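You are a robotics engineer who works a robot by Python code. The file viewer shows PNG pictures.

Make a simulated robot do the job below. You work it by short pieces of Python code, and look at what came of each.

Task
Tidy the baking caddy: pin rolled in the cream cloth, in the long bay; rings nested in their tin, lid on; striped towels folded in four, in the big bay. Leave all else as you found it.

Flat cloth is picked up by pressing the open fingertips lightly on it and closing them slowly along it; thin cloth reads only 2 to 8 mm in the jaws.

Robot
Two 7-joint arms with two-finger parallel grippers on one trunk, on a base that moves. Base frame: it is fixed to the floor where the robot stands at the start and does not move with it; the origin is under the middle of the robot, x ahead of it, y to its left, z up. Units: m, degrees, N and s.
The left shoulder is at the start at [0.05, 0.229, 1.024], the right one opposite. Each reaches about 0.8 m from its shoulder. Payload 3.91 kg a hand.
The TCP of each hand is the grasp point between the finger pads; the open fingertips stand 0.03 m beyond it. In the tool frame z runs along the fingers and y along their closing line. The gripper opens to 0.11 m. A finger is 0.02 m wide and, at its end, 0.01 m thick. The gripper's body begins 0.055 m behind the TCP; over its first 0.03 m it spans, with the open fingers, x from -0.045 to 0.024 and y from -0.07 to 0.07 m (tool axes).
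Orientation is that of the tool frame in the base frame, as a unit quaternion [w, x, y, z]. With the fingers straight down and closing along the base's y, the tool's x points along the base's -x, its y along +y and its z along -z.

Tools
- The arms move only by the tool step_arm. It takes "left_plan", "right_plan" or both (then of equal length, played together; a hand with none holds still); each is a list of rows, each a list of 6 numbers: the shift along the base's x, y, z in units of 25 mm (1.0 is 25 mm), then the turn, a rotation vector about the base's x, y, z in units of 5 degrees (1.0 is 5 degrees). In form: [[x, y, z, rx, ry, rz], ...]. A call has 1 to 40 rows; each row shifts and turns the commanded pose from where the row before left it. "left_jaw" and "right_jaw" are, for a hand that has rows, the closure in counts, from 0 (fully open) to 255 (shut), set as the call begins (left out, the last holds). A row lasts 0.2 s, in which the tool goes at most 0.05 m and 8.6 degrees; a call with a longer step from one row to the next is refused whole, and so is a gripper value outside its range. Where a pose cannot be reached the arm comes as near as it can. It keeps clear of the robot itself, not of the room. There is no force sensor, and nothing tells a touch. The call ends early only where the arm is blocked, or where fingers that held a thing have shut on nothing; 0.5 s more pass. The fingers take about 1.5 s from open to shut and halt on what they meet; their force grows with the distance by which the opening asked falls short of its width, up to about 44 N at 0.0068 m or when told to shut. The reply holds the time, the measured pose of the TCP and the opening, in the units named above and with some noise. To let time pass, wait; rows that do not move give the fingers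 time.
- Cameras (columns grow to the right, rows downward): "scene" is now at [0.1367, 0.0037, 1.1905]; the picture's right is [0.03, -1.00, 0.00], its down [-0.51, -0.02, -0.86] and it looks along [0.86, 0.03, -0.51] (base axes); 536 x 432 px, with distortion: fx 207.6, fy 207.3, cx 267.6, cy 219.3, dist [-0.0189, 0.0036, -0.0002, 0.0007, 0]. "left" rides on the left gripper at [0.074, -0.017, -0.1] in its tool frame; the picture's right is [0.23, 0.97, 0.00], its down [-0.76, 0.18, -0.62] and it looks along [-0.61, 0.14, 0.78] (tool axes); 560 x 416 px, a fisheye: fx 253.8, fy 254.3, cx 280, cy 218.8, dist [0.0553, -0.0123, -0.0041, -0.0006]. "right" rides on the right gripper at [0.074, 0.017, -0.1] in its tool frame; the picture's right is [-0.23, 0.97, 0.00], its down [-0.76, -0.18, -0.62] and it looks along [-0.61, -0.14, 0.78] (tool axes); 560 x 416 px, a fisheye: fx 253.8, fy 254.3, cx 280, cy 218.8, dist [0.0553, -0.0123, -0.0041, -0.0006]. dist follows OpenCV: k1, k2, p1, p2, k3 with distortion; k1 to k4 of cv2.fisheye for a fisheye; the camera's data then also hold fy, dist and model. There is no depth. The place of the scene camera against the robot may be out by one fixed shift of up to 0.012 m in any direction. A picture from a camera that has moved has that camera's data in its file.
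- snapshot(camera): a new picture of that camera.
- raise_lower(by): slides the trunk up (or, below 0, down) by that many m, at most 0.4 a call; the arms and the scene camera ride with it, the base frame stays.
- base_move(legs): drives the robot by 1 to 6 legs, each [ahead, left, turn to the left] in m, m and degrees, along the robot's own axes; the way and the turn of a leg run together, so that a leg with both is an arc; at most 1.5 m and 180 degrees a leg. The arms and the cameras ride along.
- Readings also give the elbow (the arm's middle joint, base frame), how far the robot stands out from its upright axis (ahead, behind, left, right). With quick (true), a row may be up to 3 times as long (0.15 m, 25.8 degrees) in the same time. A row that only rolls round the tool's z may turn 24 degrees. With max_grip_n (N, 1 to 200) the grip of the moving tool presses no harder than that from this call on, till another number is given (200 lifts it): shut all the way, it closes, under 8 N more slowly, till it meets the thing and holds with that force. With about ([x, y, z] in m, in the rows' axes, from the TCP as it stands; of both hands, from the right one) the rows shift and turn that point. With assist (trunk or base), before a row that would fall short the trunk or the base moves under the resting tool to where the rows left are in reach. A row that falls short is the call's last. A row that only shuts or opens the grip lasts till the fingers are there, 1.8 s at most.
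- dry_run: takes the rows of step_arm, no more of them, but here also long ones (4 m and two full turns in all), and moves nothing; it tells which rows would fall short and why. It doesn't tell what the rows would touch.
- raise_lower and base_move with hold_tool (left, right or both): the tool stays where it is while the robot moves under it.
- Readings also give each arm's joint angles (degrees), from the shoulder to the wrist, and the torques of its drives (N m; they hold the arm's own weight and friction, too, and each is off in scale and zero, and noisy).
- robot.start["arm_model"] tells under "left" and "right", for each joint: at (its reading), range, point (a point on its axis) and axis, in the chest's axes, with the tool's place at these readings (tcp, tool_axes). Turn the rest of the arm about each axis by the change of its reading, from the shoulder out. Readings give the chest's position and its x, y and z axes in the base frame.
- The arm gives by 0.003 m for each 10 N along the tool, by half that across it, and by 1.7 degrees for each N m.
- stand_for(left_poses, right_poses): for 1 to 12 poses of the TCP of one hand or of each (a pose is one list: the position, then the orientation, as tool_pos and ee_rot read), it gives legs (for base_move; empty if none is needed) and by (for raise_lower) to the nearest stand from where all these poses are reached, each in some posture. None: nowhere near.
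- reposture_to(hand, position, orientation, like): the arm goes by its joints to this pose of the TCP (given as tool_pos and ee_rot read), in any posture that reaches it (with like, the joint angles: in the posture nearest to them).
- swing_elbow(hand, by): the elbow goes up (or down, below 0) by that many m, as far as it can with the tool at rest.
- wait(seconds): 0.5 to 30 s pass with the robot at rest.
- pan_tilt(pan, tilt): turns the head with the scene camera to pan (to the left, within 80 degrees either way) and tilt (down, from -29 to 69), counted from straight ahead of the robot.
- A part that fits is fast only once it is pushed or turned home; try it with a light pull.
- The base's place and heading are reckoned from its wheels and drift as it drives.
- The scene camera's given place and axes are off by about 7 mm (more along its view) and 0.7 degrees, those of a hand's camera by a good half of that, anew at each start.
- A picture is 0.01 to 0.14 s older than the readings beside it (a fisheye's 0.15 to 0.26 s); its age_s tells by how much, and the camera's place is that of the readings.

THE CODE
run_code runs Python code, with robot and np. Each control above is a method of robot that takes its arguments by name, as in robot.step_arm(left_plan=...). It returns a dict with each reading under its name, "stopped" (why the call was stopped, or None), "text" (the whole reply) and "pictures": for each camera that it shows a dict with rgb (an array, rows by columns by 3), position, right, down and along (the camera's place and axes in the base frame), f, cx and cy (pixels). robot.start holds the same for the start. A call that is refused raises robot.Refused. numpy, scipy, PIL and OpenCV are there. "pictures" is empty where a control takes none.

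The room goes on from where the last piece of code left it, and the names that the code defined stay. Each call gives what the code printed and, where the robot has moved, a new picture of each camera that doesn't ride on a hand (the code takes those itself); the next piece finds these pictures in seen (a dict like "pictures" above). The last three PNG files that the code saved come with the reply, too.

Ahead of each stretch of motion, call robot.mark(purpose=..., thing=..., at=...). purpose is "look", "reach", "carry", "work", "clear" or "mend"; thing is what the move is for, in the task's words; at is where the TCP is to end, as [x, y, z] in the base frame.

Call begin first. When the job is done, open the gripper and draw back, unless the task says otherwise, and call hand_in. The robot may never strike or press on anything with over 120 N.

Request:
begin()

```text
The code runs in /workdir/runs/start0.
time_s: 0.0
left_tool_pos: [0.3686, 0.1865, 1.1137]
left_ee_rot: [0.001, 0.004, 1.0, 0.0]
left_finger_gap: 0.11
left_joint angles: [152.0, 38.9, -117.9, 99.3, 136.8, -98.9, 51.6]
left_joint torques: [9.29, -3.19, 4.09, -3.38, 0.05, -0.01, 0.01]
left_elbow: [0.1771, 0.4098, 1.2428]
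right_tool_pos: [0.4543, -0.1712, 1.1675]
right_ee_rot: [0.002, -0.002, 1.0, -0.003]
right_finger_gap: 0.11
right_joint angles: [150.8, 19.9, -130.5, 68.6, -35.8, 102.5, -146.7]
right_joint torques: [11.11, -1.67, 2.53, -4.07, 0.08, -0.09, 0.02]
right_elbow: [0.206, -0.3201, 1.2769]
trunk travel left (down, up): [-0.244, 0.259]
robot x, y, heading: [0.0024, 0.0025, -0.0]
stands out: [0.5, 0.3, 0.48, 0.4]
chest position: [-0.0, 0.0001, 1.0244]
chest axes: [[1.0, 0.0, 0.0], [0.0, 1.0, 0.0], [0.0, 0.0, 1.0]]
head pan, tilt: [2.0, 30.9]
at 0 s; pictures: scene
```

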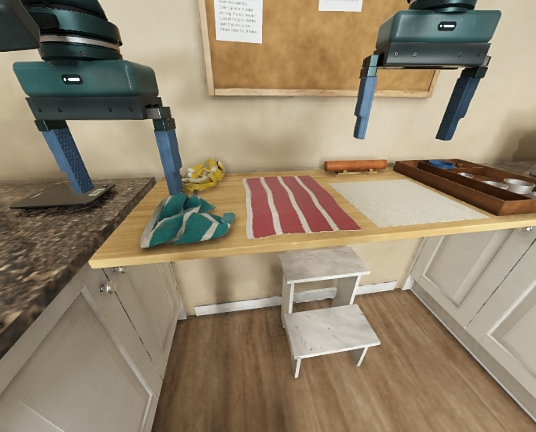

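```python
import json
from PIL import Image
print(robot.start.keys())
for k,v in robot.start.items():
    if k not in('pictures',): print(k, v)
p=robot.start['pictures']['scene']
print({k:v for k,v in p.items() if k!='rgb'})
def save(img,name,scale=2):
    im=Image.fromarray(img); im=im.resize((im.width*scale,im.height*scale),Image.LANCZOS); im.save(name)
save(p['rgb'],'scene.png',3)
l=robot.snapshot(camera='left'); r=robot.snapshot(camera='right')
print(l.keys())
L=l['pictures']['left'];R=r['pictures']['right']
print({k:v for k,v in L.items() if k!='rgb'})
save(L['rgb'],'l.png');save(R['rgb'],'r.png')
```

```text
dict_keys(['stopped', 'text', 'time_s', 'left_tool_pos', 'left_ee_rot', 'left_finger_gap', 'left_joint angles', 'left_joint torques', 'left_elbow', 'right_tool_pos', 'right_ee_rot', 'right_finger_gap', 'right_joint angles', 'right_joint torques', 'right_elbow', 'trunk travel left (down, up)', 'robot x, y, heading', 'stands out', 'chest position', 'chest axes', 'head pan, tilt', 'pictures', 'arm_model'])
stopped None
text time_s: 0.0
left_tool_pos: [0.3686, 0.1865, 1.1137]
left_ee_rot: [0.001, 0.004, 1.0, 0.0]
left_finger_gap: 0.11
left_joint angles: [152.0, 38.9, -117.9, 99.3, 136.8, -98.9, 51.6]
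left_joint torques: [9.29, -3.19, 4.09, -3.38, 0.05, -0.01, 0.01]
left_elbow: [0.1771, 0.4098, 1.2428]
right_tool_pos: [0.4543, -0.1712, 1.1675]
right_ee_rot: [0.002, -0.002, 1.0, -0.003]
right_finger_gap: 0.11
right_joint angles: [150.8, 19.9, -130.5, 68.6, -35.8, 102.5, -146.7]
right_joint torques: [11.11, -1.67, 2.53, -4.07, 0.08, -0.09, 0.02]
right_elbow: [0.206, -0.3201, 1.2769]
trunk travel left (down, up): [-0.244, 0.259]
robot x, y, heading: [0.0024, 0.0025, -0.0]
stands out: [0.5, 0.3, 0.48, 0.4]
chest position: [-0.0, 0.0001, 1.0244]
chest axes: [[1.0, 0.0, 0.0], [0.0, 1.0, 0.0], [0.0, 0.0, 1.0]]
head pan, tilt: [2.0, 30.9]
time_s 0.0
left_tool_pos [0.3686, 0.1865, 1.1137]
left_ee_rot [0.001, 0.004, 1.0, 0.0]
left_finger_gap 0.11
left_joint angles [152.0, 38.9, -117.9, 99.3, 136.8, -98.9, 51.6]
left_joint torques [9.29, -3.19, 4.09, -3.38, 0.05, -0.01, 0.01]
left_elbow [0.1771, 0.4098, 1.2428]
right_tool_pos [0.4543, -0.1712, 1.1675]
right_ee_rot [0.002, -0.002, 1.0, -0.003]
right_finger_gap 0.11
right_joint angles [150.8, 19.9, -130.5, 68.6, -35.8, 102.5, -146.7]
right_joint torques [11.11, -1.67, 2.53, -4.07, 0.08, -0.09, 0.02]
right_elbow [0.206, -0.3201, 1.2769]
trunk travel left (down, up) [-0.244, 0.259]
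robot x, y, heading [0.0024, 0.0025, -0.0]
stands out [0.5, 0.3, 0.48, 0.4]
chest position [-0.0, 0.0001, 1.0244]
chest axes [[1.0, 0.0, 0.0], [0.0, 1.0, 0.0], [0.0, 0.0, 1.0]]
head pan, tilt [2.0, 30.9]
arm_model {'left': {'at': [151.99, 38.94, -117.92, 99.3, 136.8, -98.9, 51.64], 'range': [[-66.0, 170.0], [-23.0, 147.0], [-147.0, 147.0], [2.0, 144.0], [-164.0, 164.0], [-115.0, 115.0], [-172.0, 172.0]], 'point': [[0.05, 0.1646, 0.0], [0.05, 0.229, 0.0], [0.084, 0.2875, 0.0639], [0.1767, 0.4101, 0.2183], [0.2443, 0.3454, 0.2477], [0.368, 0.1863, 0.2795], [0.3681, 0.1863, 0.2245]], 'axis': [[0.0, -1.0, 0.0], [-0.8828, 0.0, 0.4697], [-0.3653, -0.6285, -0.6866], [0.6419, 0.3641, -0.6748], [-0.6062, 0.7799, -0.1559], [-0.7893, -0.614, -0.0019], [-0.0023, -0.0002, 1.0]], 'slides': [False, False, False, False, False, False, False], 'tcp': [0.3684, 0.1864, 0.0895], 'tool_axes': [[-1.0, 0.0084, -0.0023], [0.0084, 1.0, 0.0002], [0.0023, 0.0002, -1.0]]}, 'right': {'at': [150.8, 19.95, -130.51, 68.55, -35.76, 102.47, -146.72], 'range': [[-66.0, 170.0], [-23.0, 147.0], [-147.0, 147.0], [2.0, 144.0], [-164.0, 164.0], [-115.0, 115.0], [-172.0, 172.0]], 'point': [[0.05, -0.1646, 0.0], [0.05, -0.229, 0.0], [0.0927, -0.2607, 0.0763], [0.2061, -0.3205, 0.2525], [0.2876, -0.2802, 0.2892], [0.4535, -0.1699, 0.3332], [0.4537, -0.1703, 0.2782]], 'axis': [[0.0, -1.0, 0.0], [0.8729, 0.0, -0.4879], [0.4586, -0.3412, 0.8205], [-0.5555, 0.6106, 0.5644], [0.8133, 0.5404, 0.2158], [-0.552, 0.8338, -0.0076], [0.0041, -0.0065, -1.0]], 'slides': [False, False, False, False, False, False, False], 'tcp': [0.4543, -0.1712, 0.1432], 'tool_axes': [[-1.0, -0.0039, -0.004], [-0.0039, 1.0, -0.0065], [0.0041, -0.0065, -1.0]]}}
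{'position': array([0.1367, 0.0037, 1.1905]), 'right': array([ 0.0346, -0.9994,  0.    ]), 'down': array([-0.5132, -0.0178, -0.8581]), 'along': array([ 0.8576,  0.0297, -0.5135]), 'f': 207.6, 'cx': 267.6, 'cy': 219.3, 'fy': 207.3, 'dist': array([-0.0189,  0.0036, -0.0002,  0.0007,  0.    ]), 'model': 'radial', 'age_s': 0.081}
dict_keys(['stopped', 'text', 'taken', 'pictures'])
{'position': array([0.2942, 0.1698, 1.2144]), 'right': array([-2.188e-01,  9.757e-01, -7.000e-04]), 'down': array([0.7619, 0.1713, 0.6247]), 'along': array([ 0.6096,  0.1363, -0.781 ]), 'f': 253.8, 'cx': 280.0, 'cy': 218.8, 'fy': 254.3, 'dist': array([ 0.0553, -0.0123, -0.0041, -0.0006]), 'model': 'fisheye', 'age_s': 0.203}
at 0 s; pictures: scene.png, l.png, r.png
```

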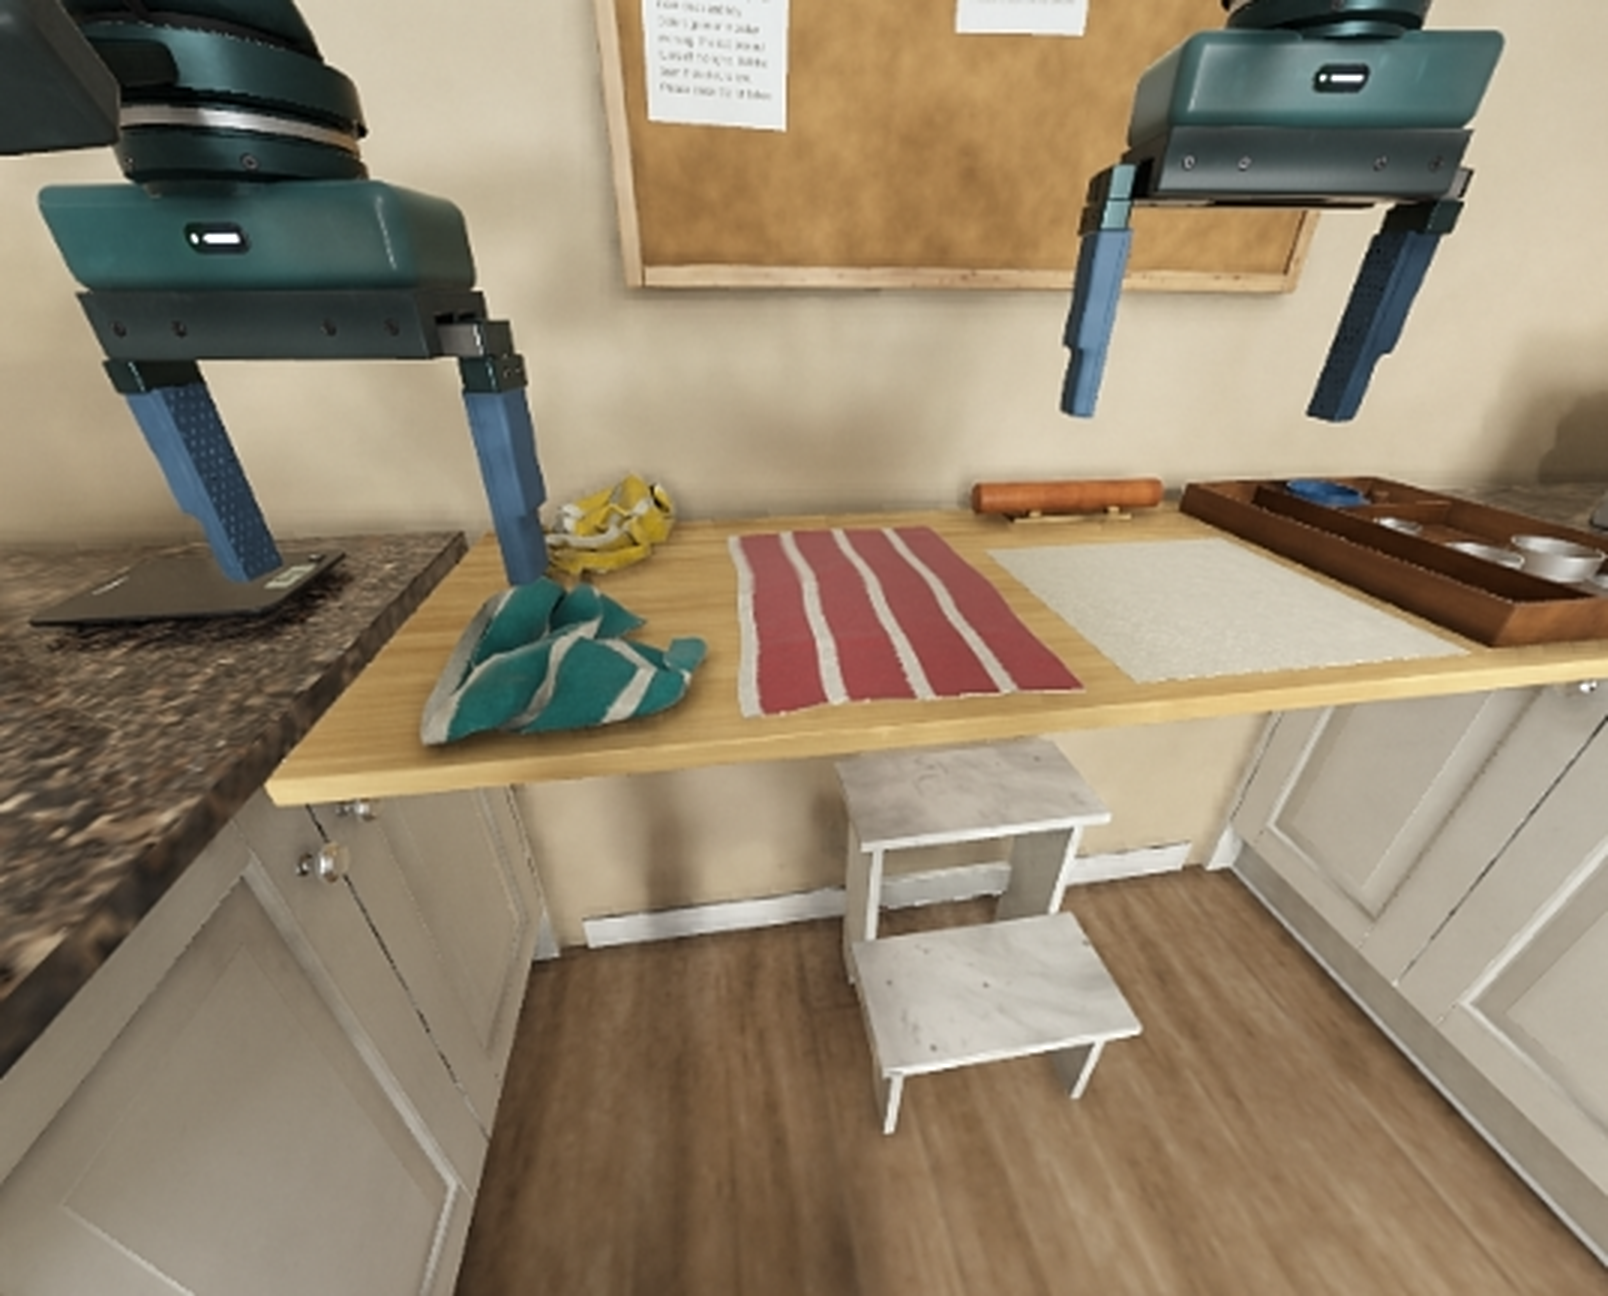

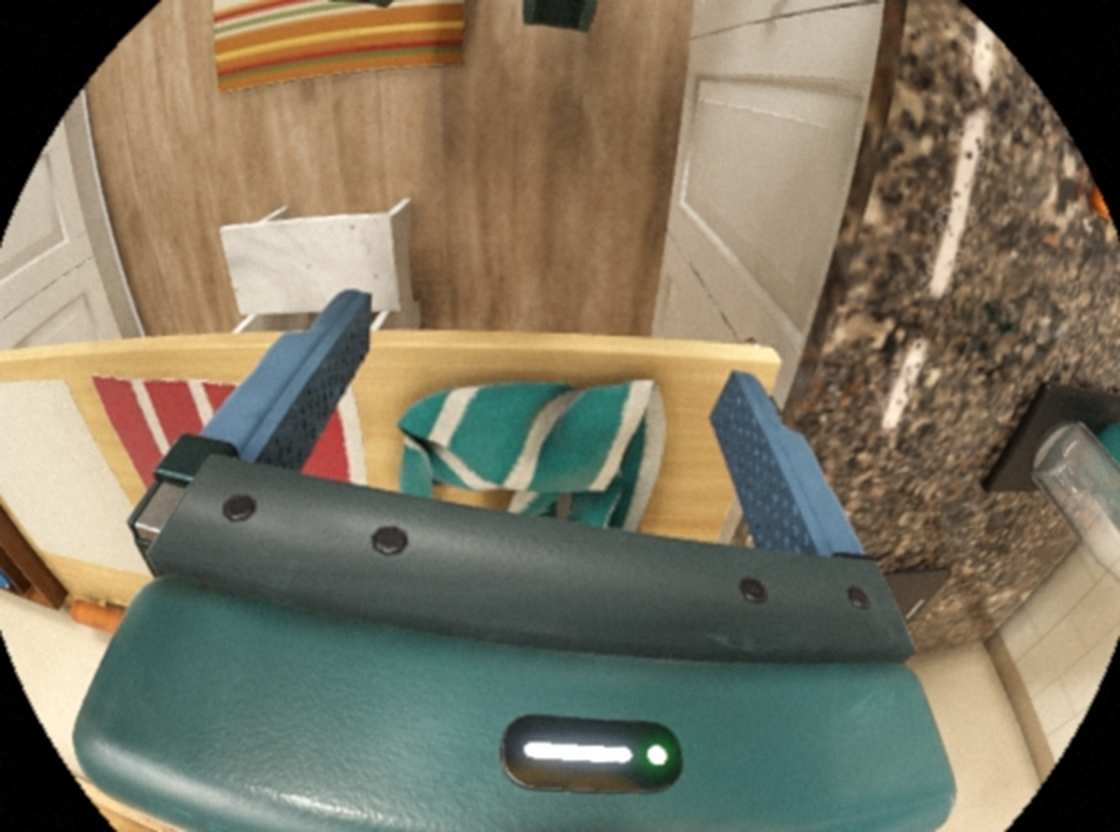

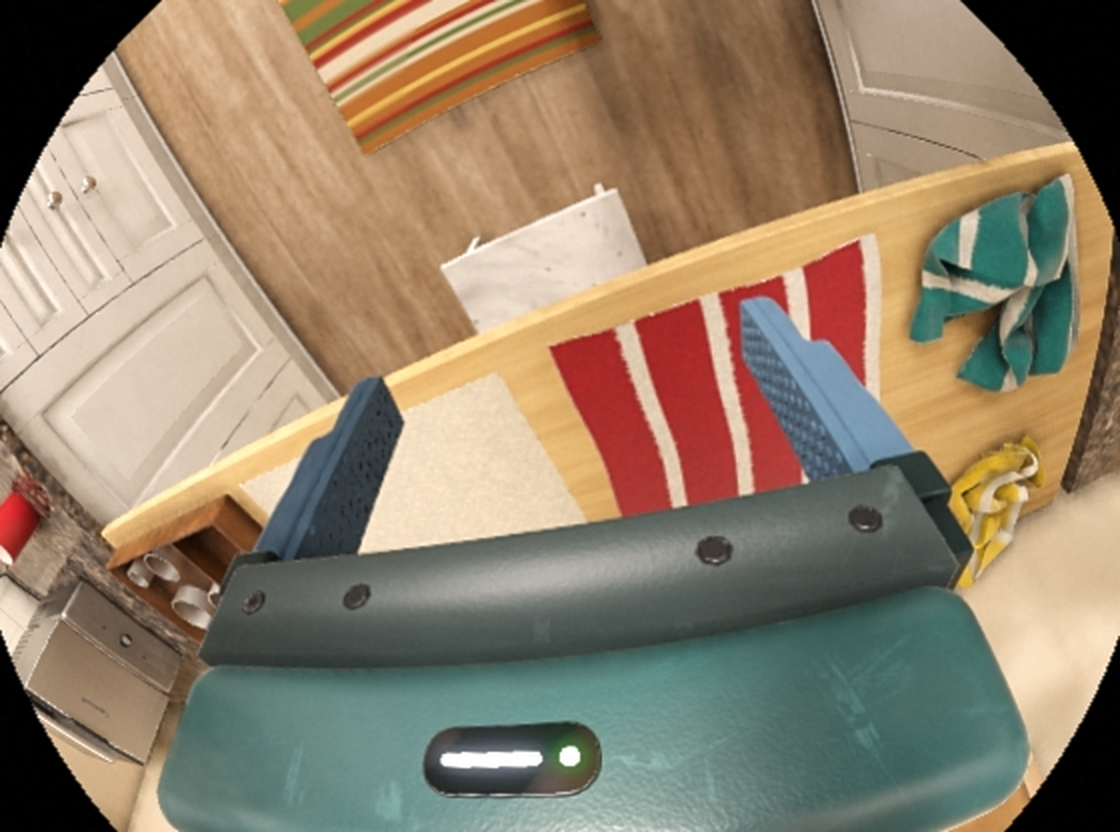

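```python
import cv2
from scipy.spatial.transform import Rotation as Rot
def ray(p,u,v):
    K=np.array([[p['f'],0,p['cx']],[0,p['fy'],p['cy']],[0,0,1.]])
    pt=np.array([[[u,v]]],float)
    if p['model']=='fisheye':
        x=(u-p['cx'])/p['f']; y=(v-p['cy'])/p['fy']; rd=np.hypot(x,y); k=p['dist']; th=rd
        for _ in range(30):
            f=th*(1+k[0]*th**2+k[1]*th**4+k[2]*th**6+k[3]*th**8)-rd
            df=1+3*k[0]*th**2+5*k[1]*th**4+7*k[2]*th**6+9*k[3]*th**8
            th-=f/df
        c=np.array([np.sin(th)*x/max(rd,1e-9),np.sin(th)*y/max(rd,1e-9),np.cos(th)])
    else:
        n=cv2.undistortPoints(pt,K,p['dist'])[0,0]; c=np.array([n[0],n[1],1])
    d=c[0]*p['right']+c[1]*p['down']+c[2]*p['along']
    return np.array(p['position']),d/np.linalg.norm(d)
def onz(p,u,v,z):
    o,d=ray(p,u,v); return o+d*(z-o[2])/d[2]
def proj(p,P):
    P=np.asarray(P,float); q=P-p['position']
    x=q@p['right'];y=q@p['down'];z=q@p['along']
    if p['model']=='fisheye':
        r=np.hypot(x,y); th=np.arctan2(r,z); k=p['dist']
        rd=th*(1+k[0]*th**2+k[1]*th**4+k[2]*th**6+k[3]*th**8)
        r=np.maximum(r,1e-9)
        u=p['cx']+p['f']*rd*x/r; v=p['cy']+p['fy']*rd*y/r
        bad=th>1.45
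    else:
        k=p['dist']; zz=np.maximum(z,1e-3); a=x/zz;b=y/zz;r2=a*a+b*b
        s=1+k[0]*r2+k[1]*r2**2+k[4]*r2**3
        u=p['cx']+p['f']*(a*s+2*k[2]*a*b+k[3]*(r2+2*a*a)); v=p['cy']+p['fy']*(b*s+k[2]*(r2+2*b*b)+2*k[3]*a*b)
        bad=(z<1e-2)|(r2>5)
    u=np.where(bad,-1e4,u);v=np.where(bad,-1e4,v)
    return np.stack([u,v],-1)
def tri(*obs):
    A=np.zeros((3,3));b=np.zeros(3);rs=[]
    for p,u,v in obs:
        o,d=ray(p,u,v);M=np.eye(3)-np.outer(d,d);A+=M;b+=M@o;rs.append((o,M))
    X=np.linalg.solve(A,b)
    return X.round(4),[round(float(np.linalg.norm(M@(X-o))),4) for o,M in rs]
S0=robot.start['pictures']['scene'];L0=L;R0=R
# red towel corners
print(tri((S0,1084/3,689/3),(R0,550/2,346/2),(L0,93/2,377/2)))
print(tri((S0,745/3,716/3),(R0,876/2,235/2)))
print(tri((S0,1140/3,683/3),(R0,497/2,374/2),(L0,66/2,381/2)))
print(tri((S0,266/3,783/3),(L0,779/2,362/2)))
robot.mark(purpose='look',thing='baking caddy',at=[0.4543,-0.1712,1.1675])
r=robot.pan_tilt(pan=-42,tilt=32)
print(r['text'])
S1=r['pictures']['scene'] if r['pictures'] else robot.snapshot(camera='scene')['pictures']['scene']
save(S1['rgb'],'scene.png',3)
```

```text
(array([ 0.5599, -0.2081,  0.9132]), [0.0006, 0.0055, 0.0052])
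(array([0.5165, 0.0614, 0.9118]), [0.0011, 0.0011])
(array([ 0.5752, -0.2583,  0.9104]), [0.0014, 0.0073, 0.006])
(array([0.424 , 0.3588, 0.9178]), [0.0019, 0.0019])
time_s: 1.5
left_tool_pos: [0.3686, 0.1865, 1.1137]
left_ee_rot: [0.001, 0.004, 1.0, 0.0]
left_finger_gap: 0.11
left_joint angles: [152.0, 38.9, -117.9, 99.3, 136.8, -98.9, 51.6]
left_joint torques: [9.36, -3.23, 4.19, -3.18, 0.06, -0.11, -0.04]
left_elbow: [0.1771, 0.4098, 1.2428]
right_tool_pos: [0.4543, -0.1712, 1.1675]
right_ee_rot: [0.002, -0.002, 1.0, -0.003]
right_finger_gap: 0.11
right_joint angles: [150.8, 19.9, -130.5, 68.5, -35.8, 102.5, -146.7]
right_joint torques: [11.37, -1.59, 2.84, -4.22, 0.1, -0.17, 0.1]
right_elbow: [0.206, -0.3201, 1.2769]
trunk travel left (down, up): [-0.244, 0.259]
robot x, y, heading: [0.0024, 0.0025, -0.0]
stands out: [0.5, 0.3, 0.48, 0.4]
chest position: [-0.0, 0.0001, 1.0244]
chest axes: [[1.0, 0.0, 0.0], [0.0, 1.0, 0.0], [0.0, 0.0, 1.0]]
head pan, tilt: [-41.9, 32.1]
at 2 s; pictures: scene, scene.png
```

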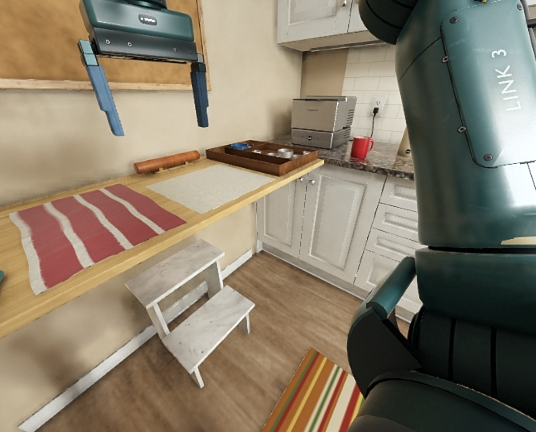

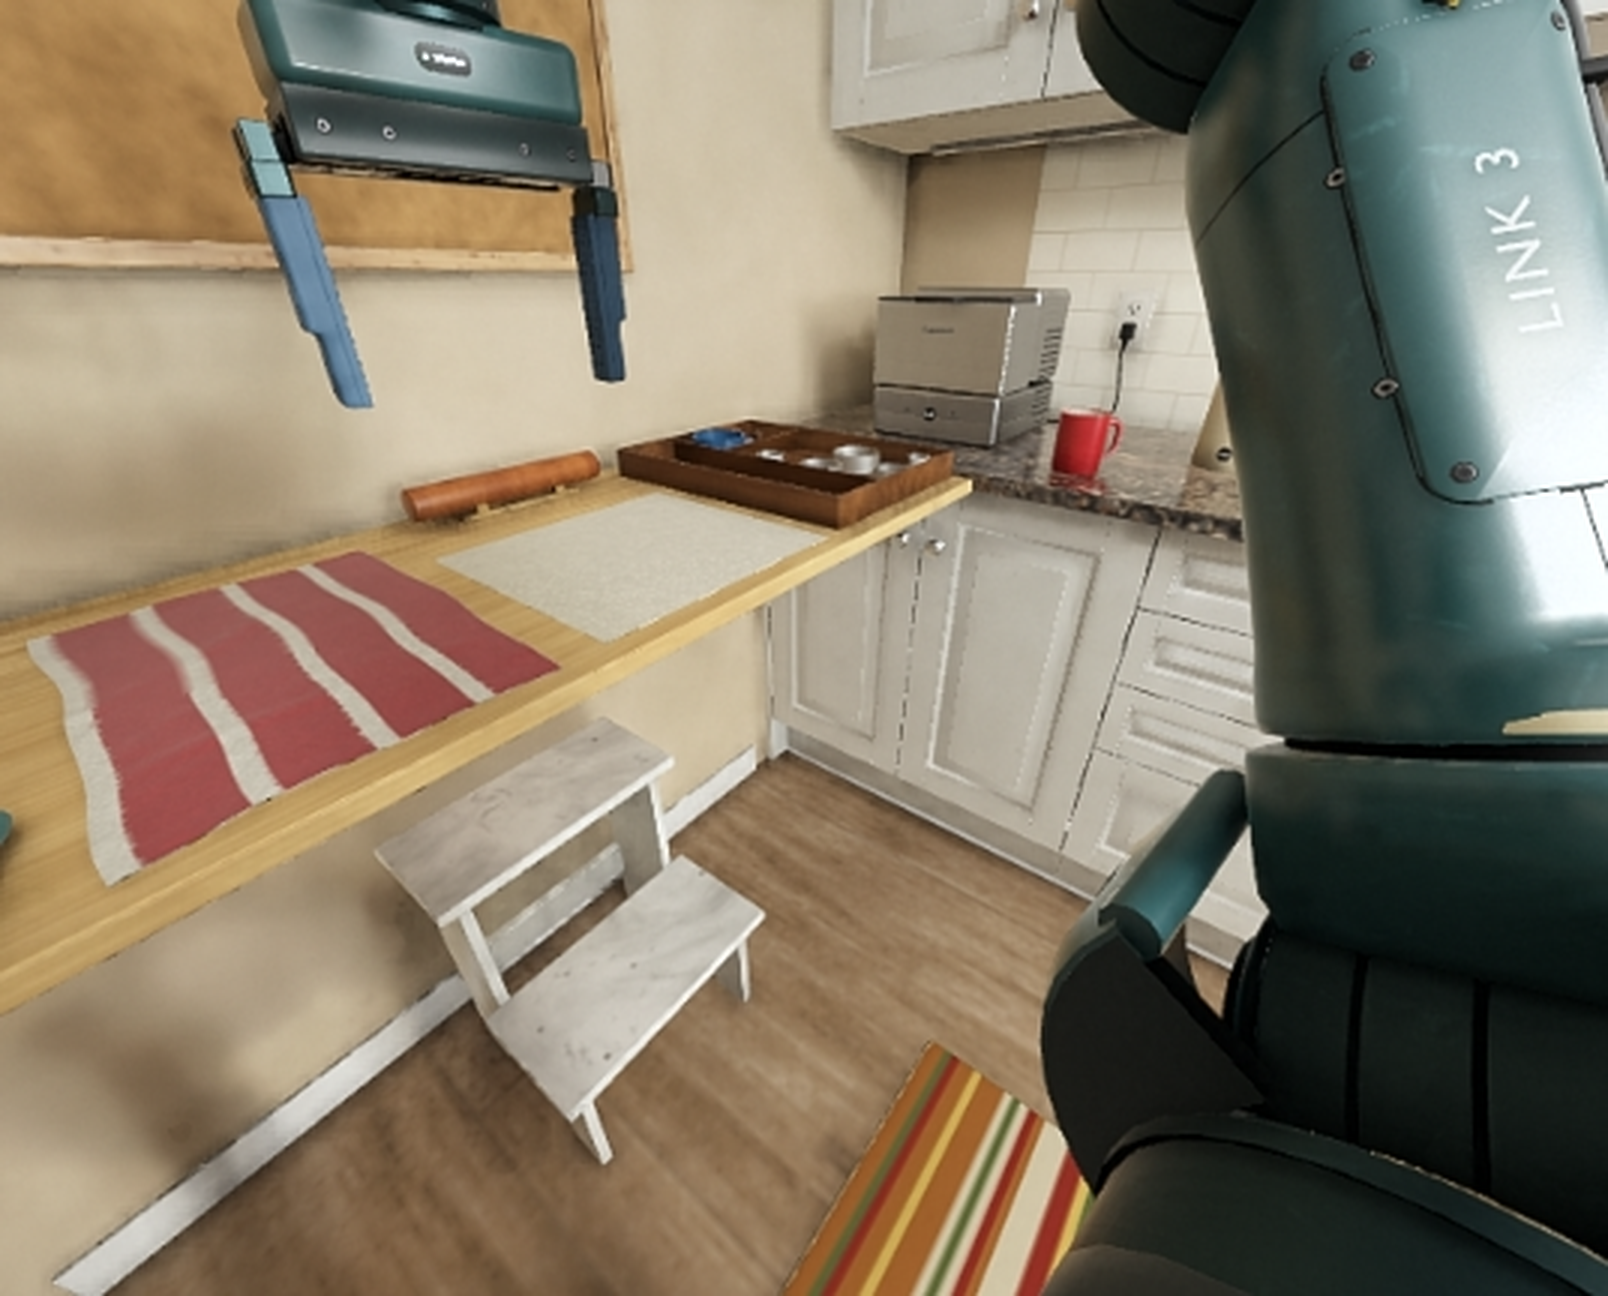

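```python
ZT=0.911
def ortho(p,z,xr,yr,res=0.001,grid=0.05,name=None,T=None):
    # image: up=+x, left=+y ; T maps work coords to base
    xs=np.arange(xr[1],xr[0],-res); ys=np.arange(yr[1],yr[0],-res)
    X,Y=np.meshgrid(xs,ys,indexing='ij'); P=np.stack([X,Y,np.full_like(X,z)],-1)
    if T is not None: P=T(P)
    uv=proj(p,P).astype(np.float32)
    im=cv2.remap(p['rgb'],uv[...,0],uv[...,1],cv2.INTER_CUBIC)
    im=np.ascontiguousarray(im)
    if grid:
        ov=im.copy()
        for gx in np.arange(np.ceil(xr[0]/grid)*grid,xr[1],grid):
            r=int(round((xr[1]-gx)/res)); cv2.line(ov,(0,r),(im.shape[1],r),(0,255,255),1)
        for gy in np.arange(np.ceil(yr[0]/grid)*grid,yr[1],grid):
            c=int(round((yr[1]-gy)/res)); cv2.line(ov,(c,0),(c,im.shape[0]),(0,255,255),1)
        im=cv2.addWeighted(im,0.7,ov,0.3,0)
        for gx in np.arange(np.ceil(xr[0]/grid)*grid,xr[1],grid):
            r=int(round((xr[1]-gx)/res)); cv2.putText(im,'%.2f'%gx,(2,r-2),0,0.4,(0,0,255),1,cv2.LINE_AA)
        for gy in np.arange(np.ceil(yr[0]/grid)*grid,yr[1],grid):
            c=int(round((yr[1]-gy)/res)); cv2.putText(im,'%.2f'%gy,(c-16,12),0,0.4,(0,0,255),1,cv2.LINE_AA)
    if name: Image.fromarray(im).save(name)
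    return im
ortho(S0,ZT,(0.3,1.3),(-1.1,0.6),0.001,0.1,'o0.png')
ortho(S1,ZT,(0.3,1.3),(-1.4,0.3),0.001,0.1,'o1.png')
ortho(S1,0,(-0.4,1.3),(-1.4,0.6),0.002,0.1,'o2.png');
```

```text
at 2 s; pictures: o0.png, o1.png, o2.png
```

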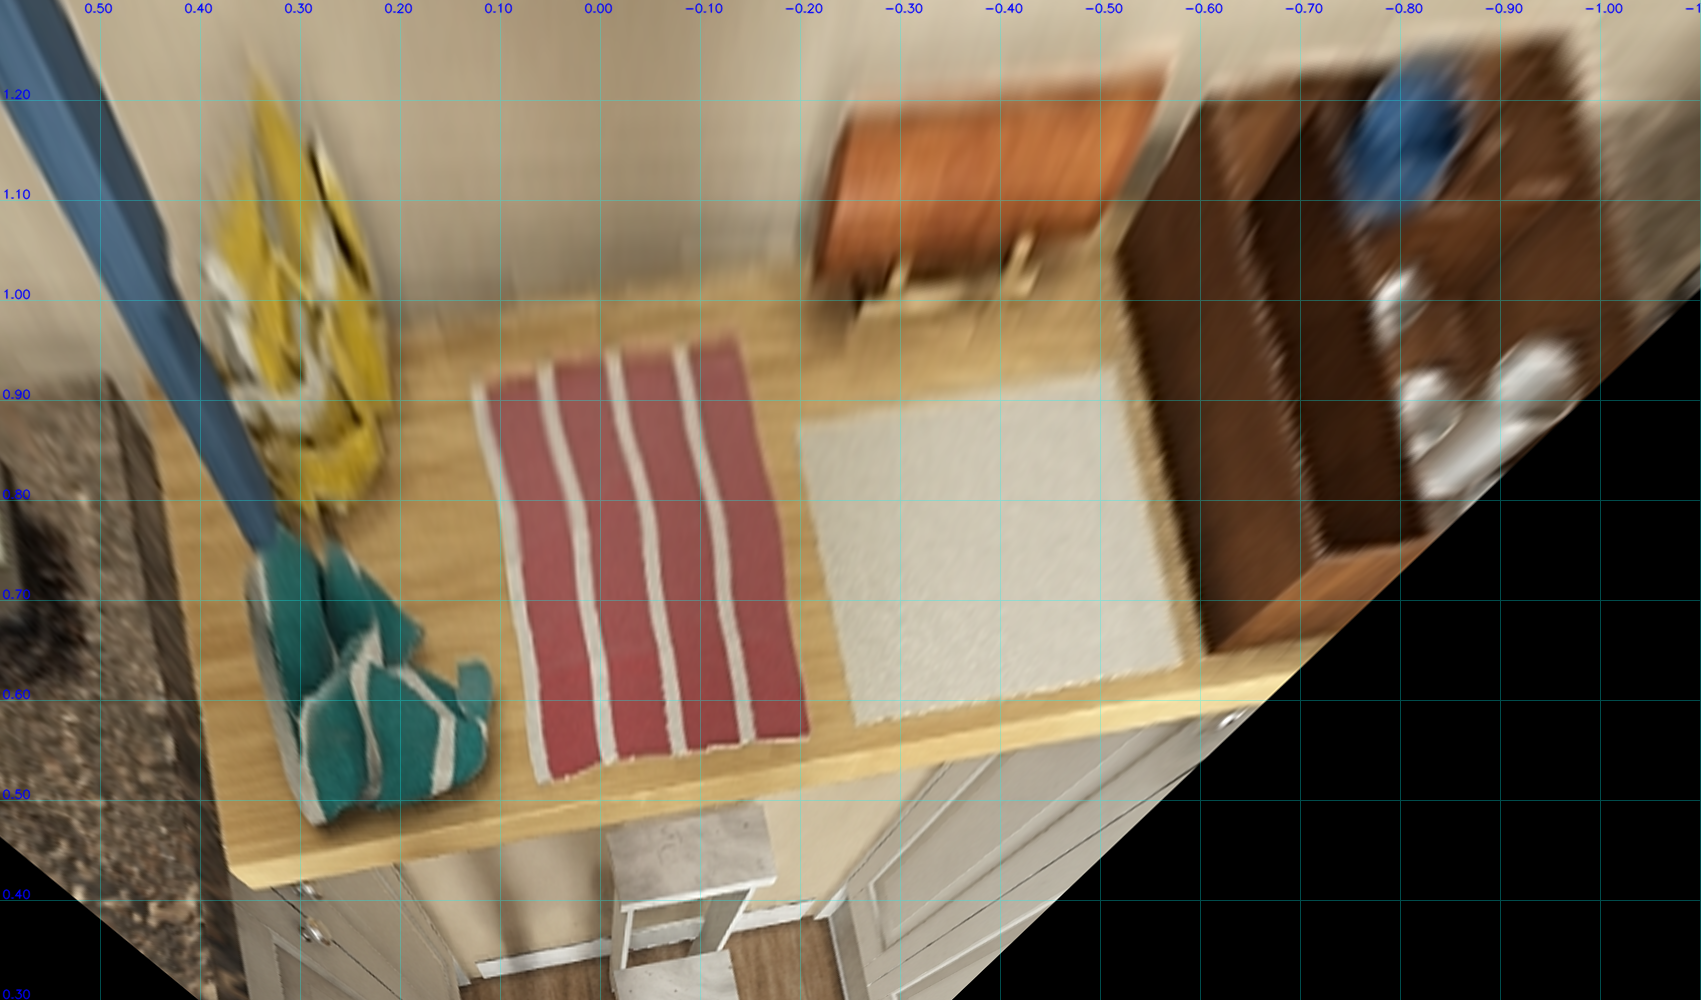

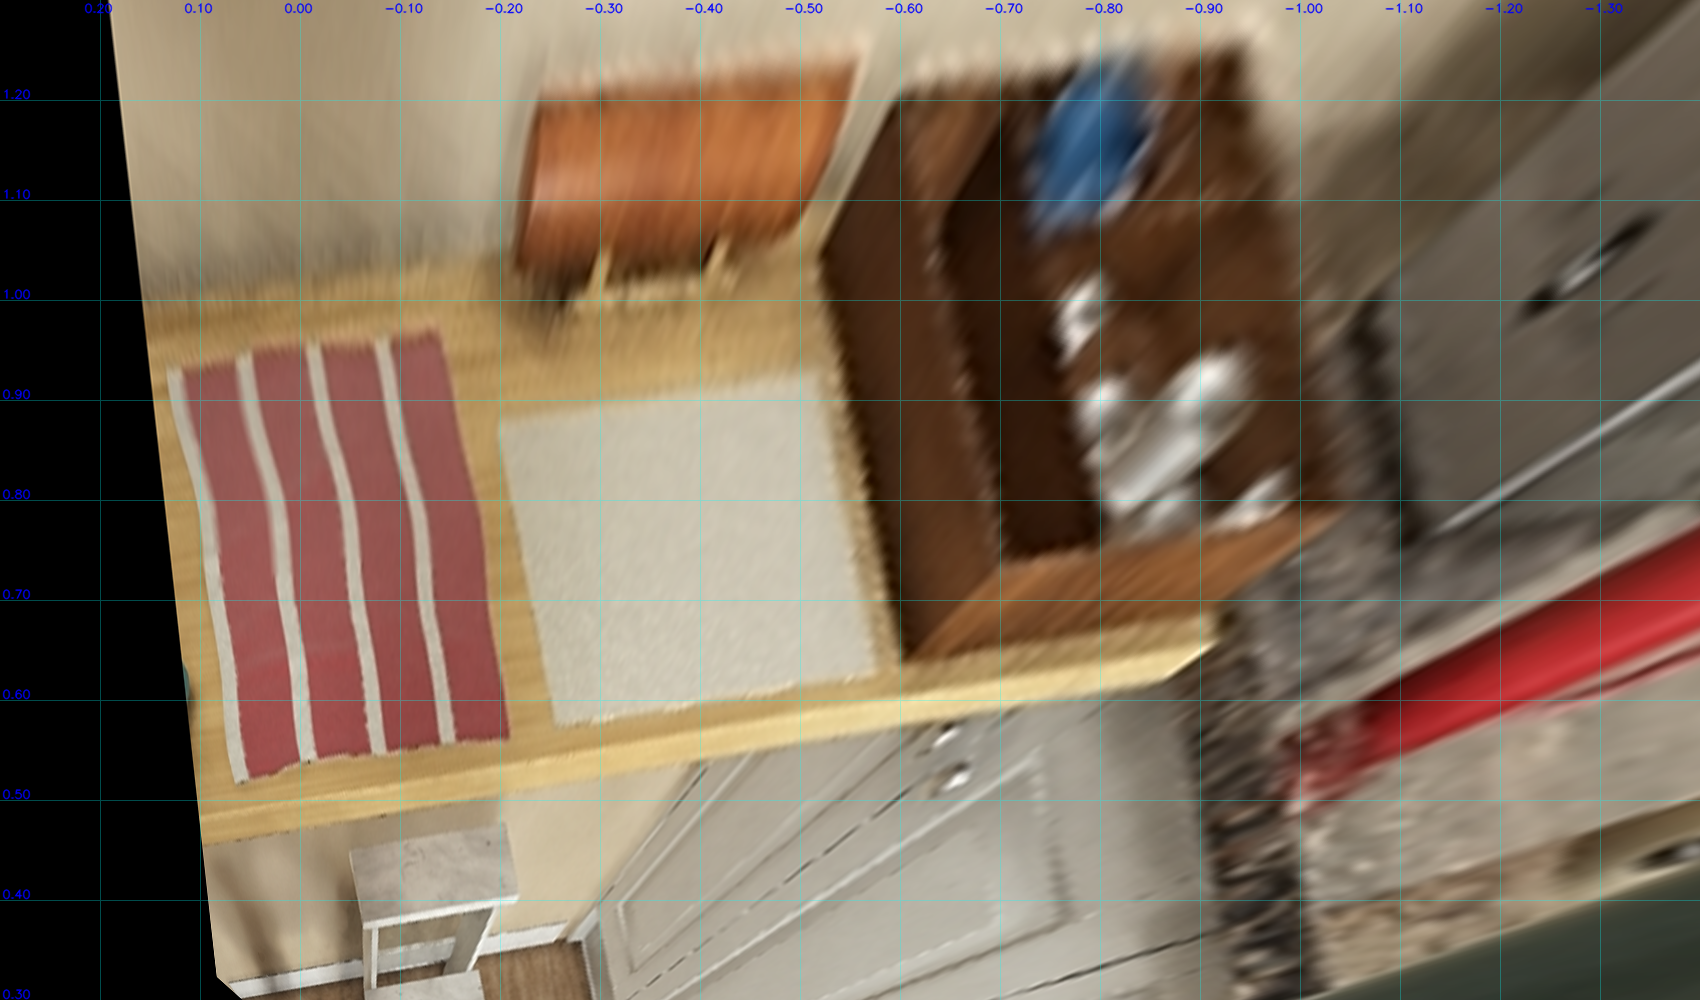

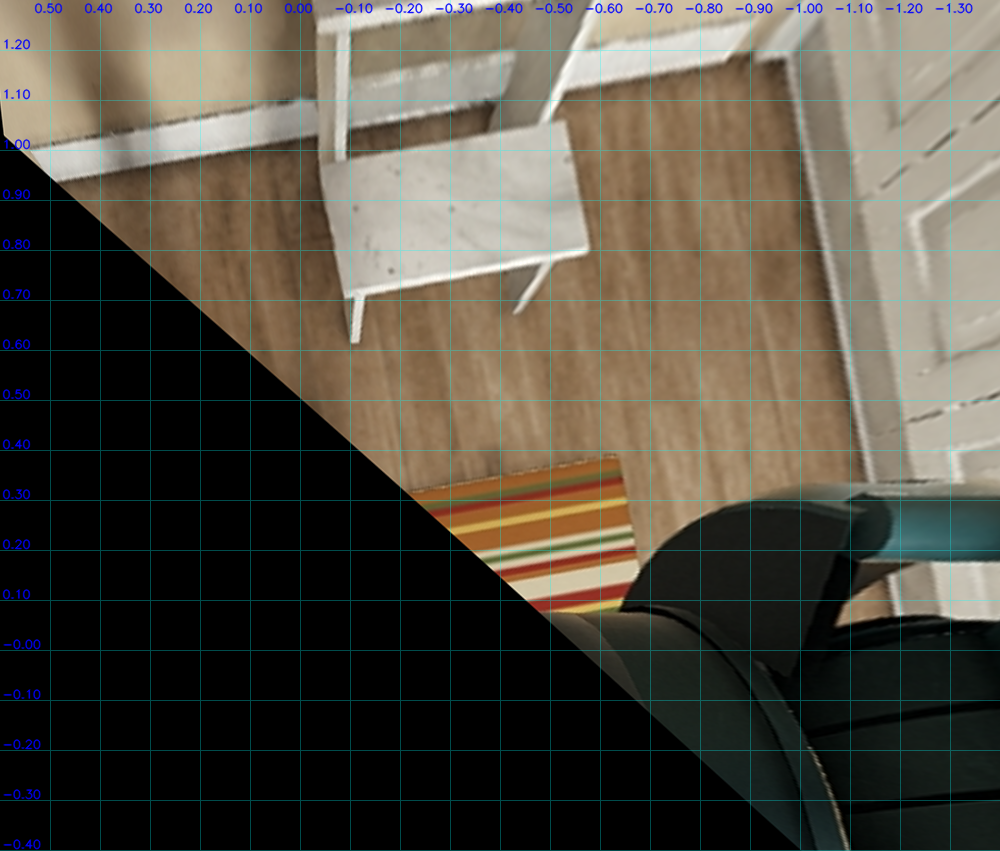

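```python
TH=np.radians(10.2)
RW=np.array([[np.cos(TH),-np.sin(TH),0],[np.sin(TH),np.cos(TH),0],[0,0,1]])
def W2B(P): return np.asarray(P,float)@RW.T
def B2W(P): return np.asarray(P,float)@RW
state={}
def upd(r):
    for k,v in r.items():
        if k not in('pictures','text'): state[k]=v
    return r
upd(r)
def leg_to(xw,yw,head=10.2):
    x,y,h=state['robot x, y, heading']; t=W2B([xw,yw,0])[:2]-np.array([x,y]); h=np.radians(h)
    d=np.array([[np.cos(h),np.sin(h)],[-np.sin(h),np.cos(h)]])@t
    th=np.radians(head)-h
    if abs(th)>1e-4:
        V=np.array([[np.sin(th),-(1-np.cos(th))],[1-np.cos(th),np.sin(th)]])/th; d=np.linalg.solve(V,d)
    return [float(d[0]),float(d[1]),float(np.degrees(th))]
robot.mark(purpose='reach',thing='pin',at=[0.75,-0.55,1.35])
r=upd(robot.raise_lower(by=0.2))
Sa=robot.snapshot(camera='scene')['pictures']['scene']
La=robot.snapshot(camera='left')['pictures']['left'];Ra=robot.snapshot(camera='right')['pictures']['right']
lg=leg_to(0.17,-0.56);print(lg)
r=upd(robot.base_move(legs=[lg]));print(r['text'])
r=upd(robot.pan_tilt(pan=-8,tilt=45))
S2=robot.snapshot(camera='scene')['pictures']['scene']
L2=robot.snapshot(camera='left')['pictures']['left'];R2=robot.snapshot(camera='right')['pictures']['right']
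save(S2['rgb'],'scene.png',3);save(R2['rgb'],'r.png');save(Ra['rgb'],'ra.png')
```

```text
[0.216781202841153, -0.5456680007193188, 10.2]
time_s: 10.0
left_tool_pos: [0.5986, -0.2705, 1.3136]
left_ee_rot: [0.001, -0.08, 0.997, 0.0]
left_finger_gap: 0.11
left_joint angles: [152.0, 39.0, -117.9, 99.3, 136.8, -98.9, 51.6]
left_joint torques: [9.32, -3.14, 3.94, -3.01, 0.12, -0.1, 0.02]
left_elbow: [0.3721, -0.0819, 1.442]
right_tool_pos: [0.7433, -0.6089, 1.3674]
right_ee_rot: [0.002, -0.086, 0.996, -0.003]
right_finger_gap: 0.11
right_joint angles: [150.7, 20.0, -130.4, 68.5, -35.9, 102.5, -146.7]
right_joint torques: [11.1, -1.76, 2.74, -3.97, 0.06, -0.1, 0.01]
right_elbow: [0.524, -0.798, 1.4758]
trunk travel left (down, up): [-0.444, 0.059]
robot x, y, heading: [0.2688, -0.5157, 9.6]
stands out: [0.5, 0.3, 0.48, 0.4]
chest position: [0.2668, -0.5165, 1.224]
chest axes: [[0.9857, 0.1685, 0.0], [-0.1685, 0.9857, 0.0003], [0.0001, -0.0003, 1.0]]
head pan, tilt: [-41.9, 32.1]
at 11 s; pictures: scene, scene.png, r.png, ra.png
```

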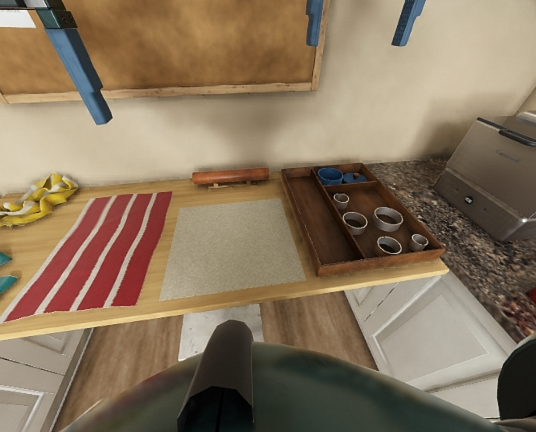

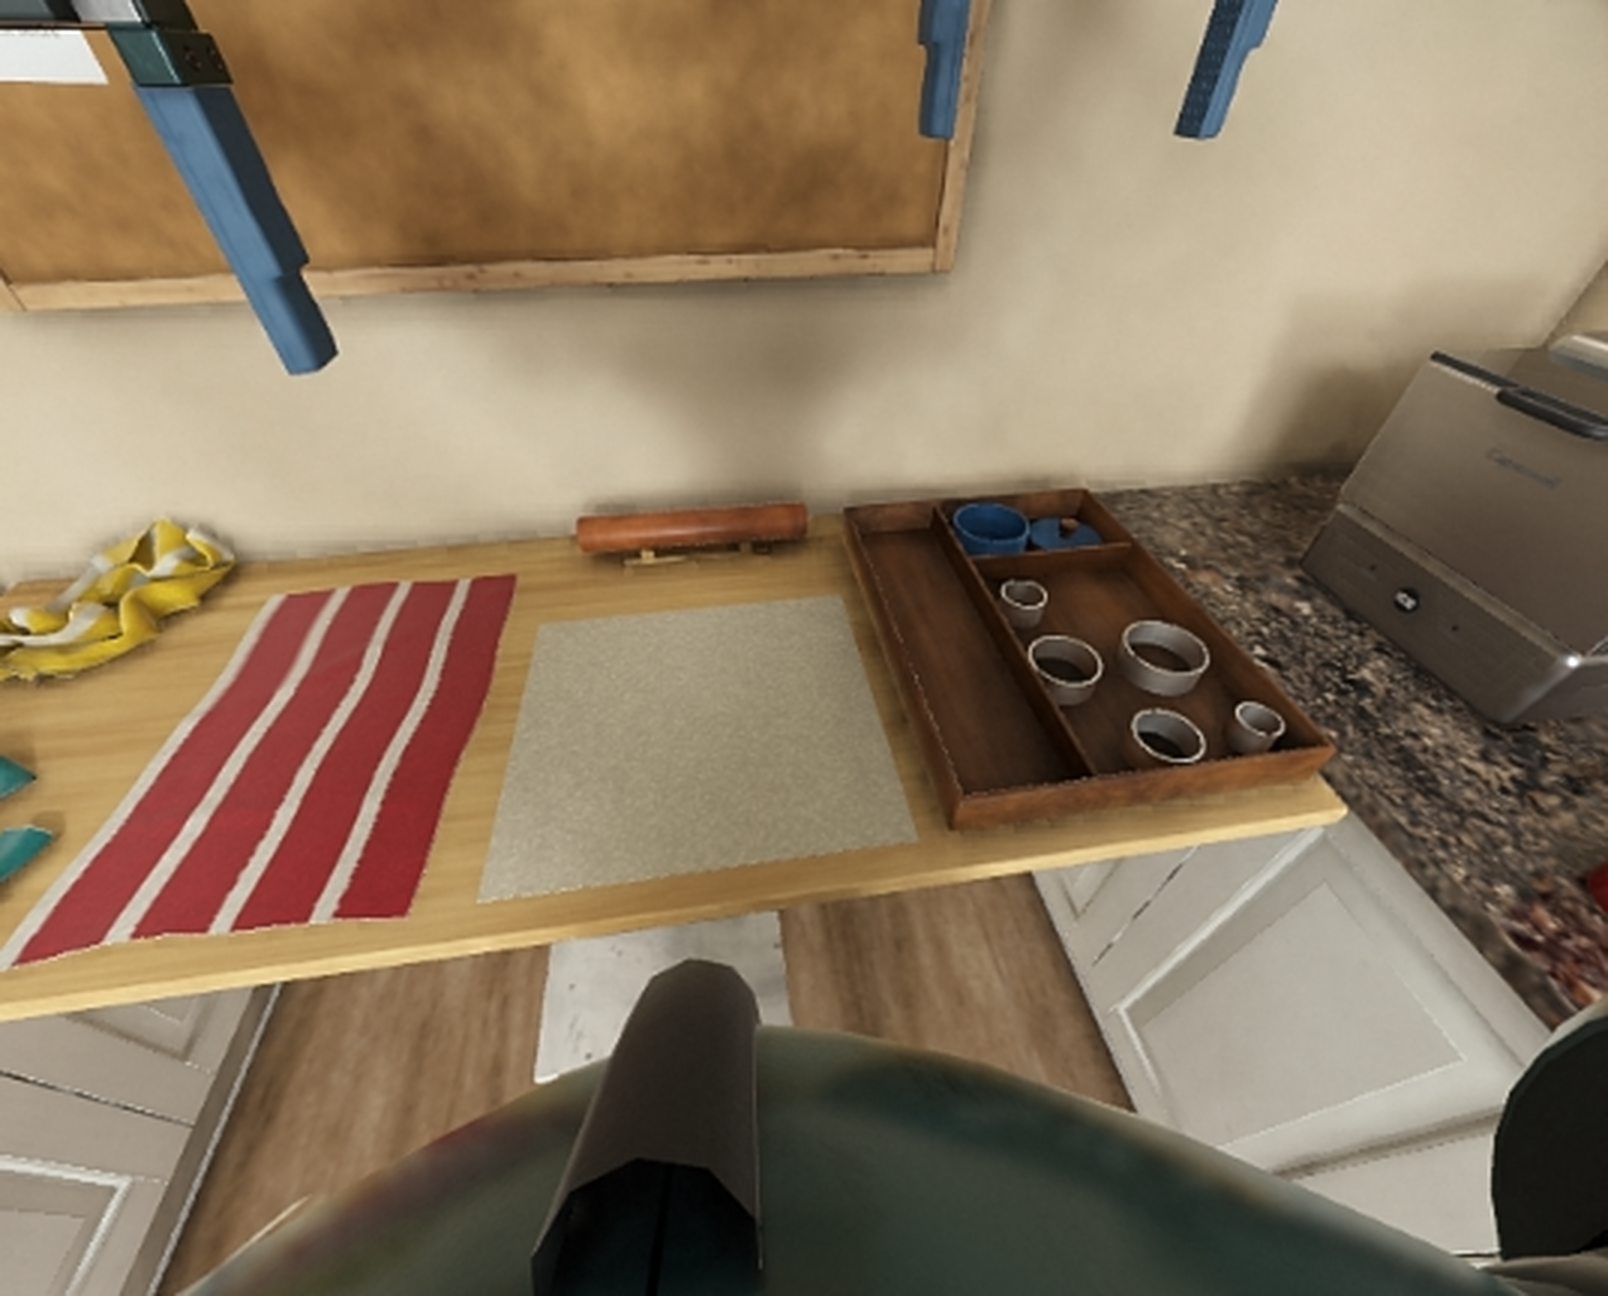

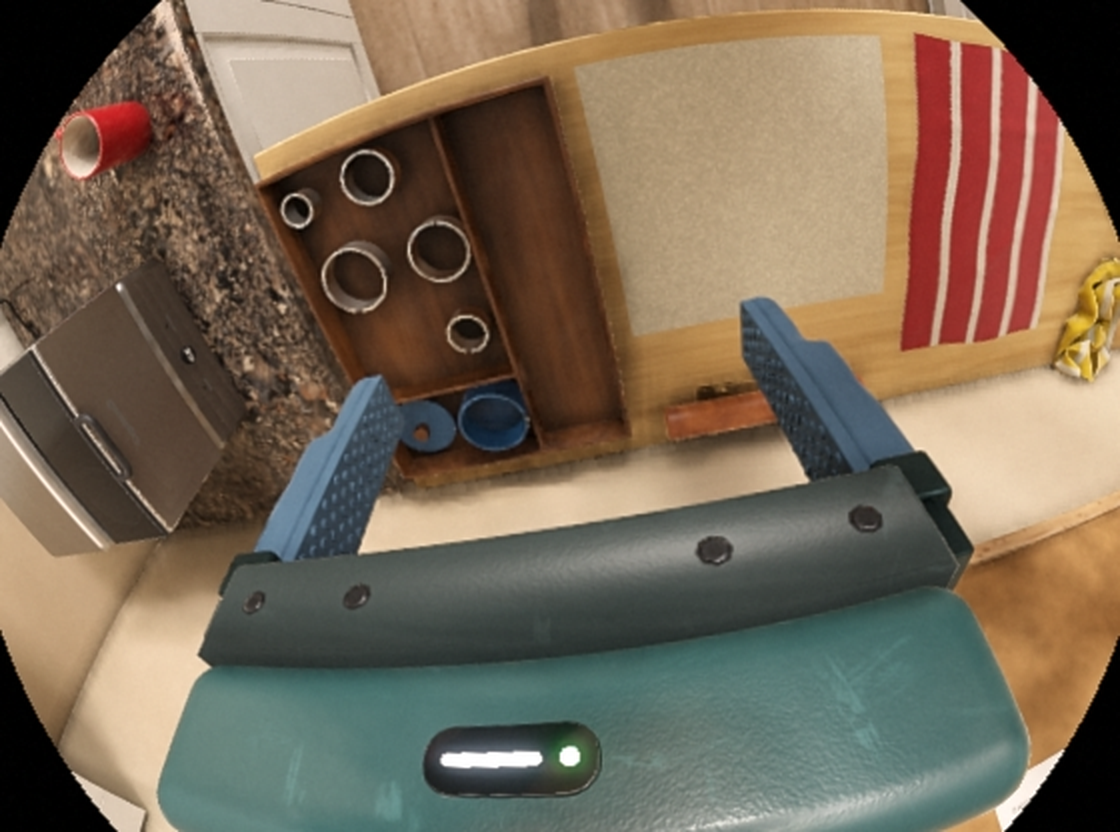

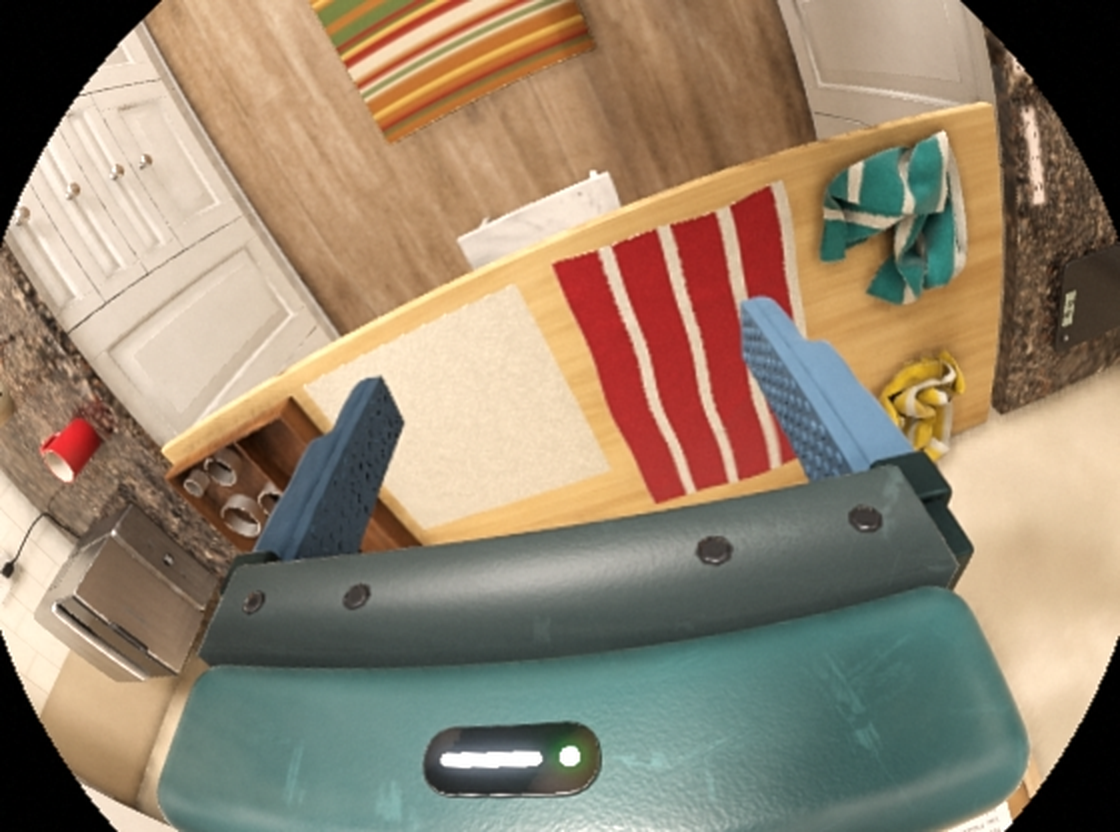

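```python
def ow(p,z,xr,yr,res=0.001,grid=0.05,name=None): return ortho(p,z,xr,yr,res,grid,name,T=W2B)
def crop(p,u0,v0,u1,v1,s=6,name=None,ticks=10):
    im=cv2.resize(p['rgb'][v0:v1,u0:u1],None,fx=s,fy=s,interpolation=cv2.INTER_CUBIC)
    im=np.ascontiguousarray(im)
    if ticks:
        for u in range(int(np.ceil(u0/ticks))*ticks,u1,ticks):
            c=int((u-u0+0.5)*s); cv2.line(im,(c,0),(c,6),(0,255,0),1); cv2.putText(im,str(u),(c-12,18),0,0.38,(0,255,0),1,cv2.LINE_AA)
        for v in range(int(np.ceil(v0/ticks))*ticks,v1,ticks):
            c=int((v-v0+0.5)*s); cv2.line(im,(0,c),(6,c),(0,255,0),1); cv2.putText(im,str(v),(8,c+4),0,0.38,(0,255,0),1,cv2.LINE_AA)
    if name: Image.fromarray(im).save(name)
    return im
a=ow(S2,ZT,(0.45,1.1),(-1.1,0.3),0.001,0.05);b=ow(R2,ZT,(0.45,1.1),(-1.1,0.3),0.001,0.05)
Image.fromarray(np.vstack([a,b])).save('o0.png')
save(L2['rgb'],'l.png')
a=crop(S0,160,140,250,210,7);b=crop(Ra,420,160,510,230,7);c=crop(S2,0,160,90,230,7);d=crop(R0,455,220,545,290,7)
Image.fromarray(np.vstack([np.hstack([a,b]),np.hstack([c,d])])).save('y.png')
```

```text
at 11 s; pictures: o0.png, l.png, y.png
```

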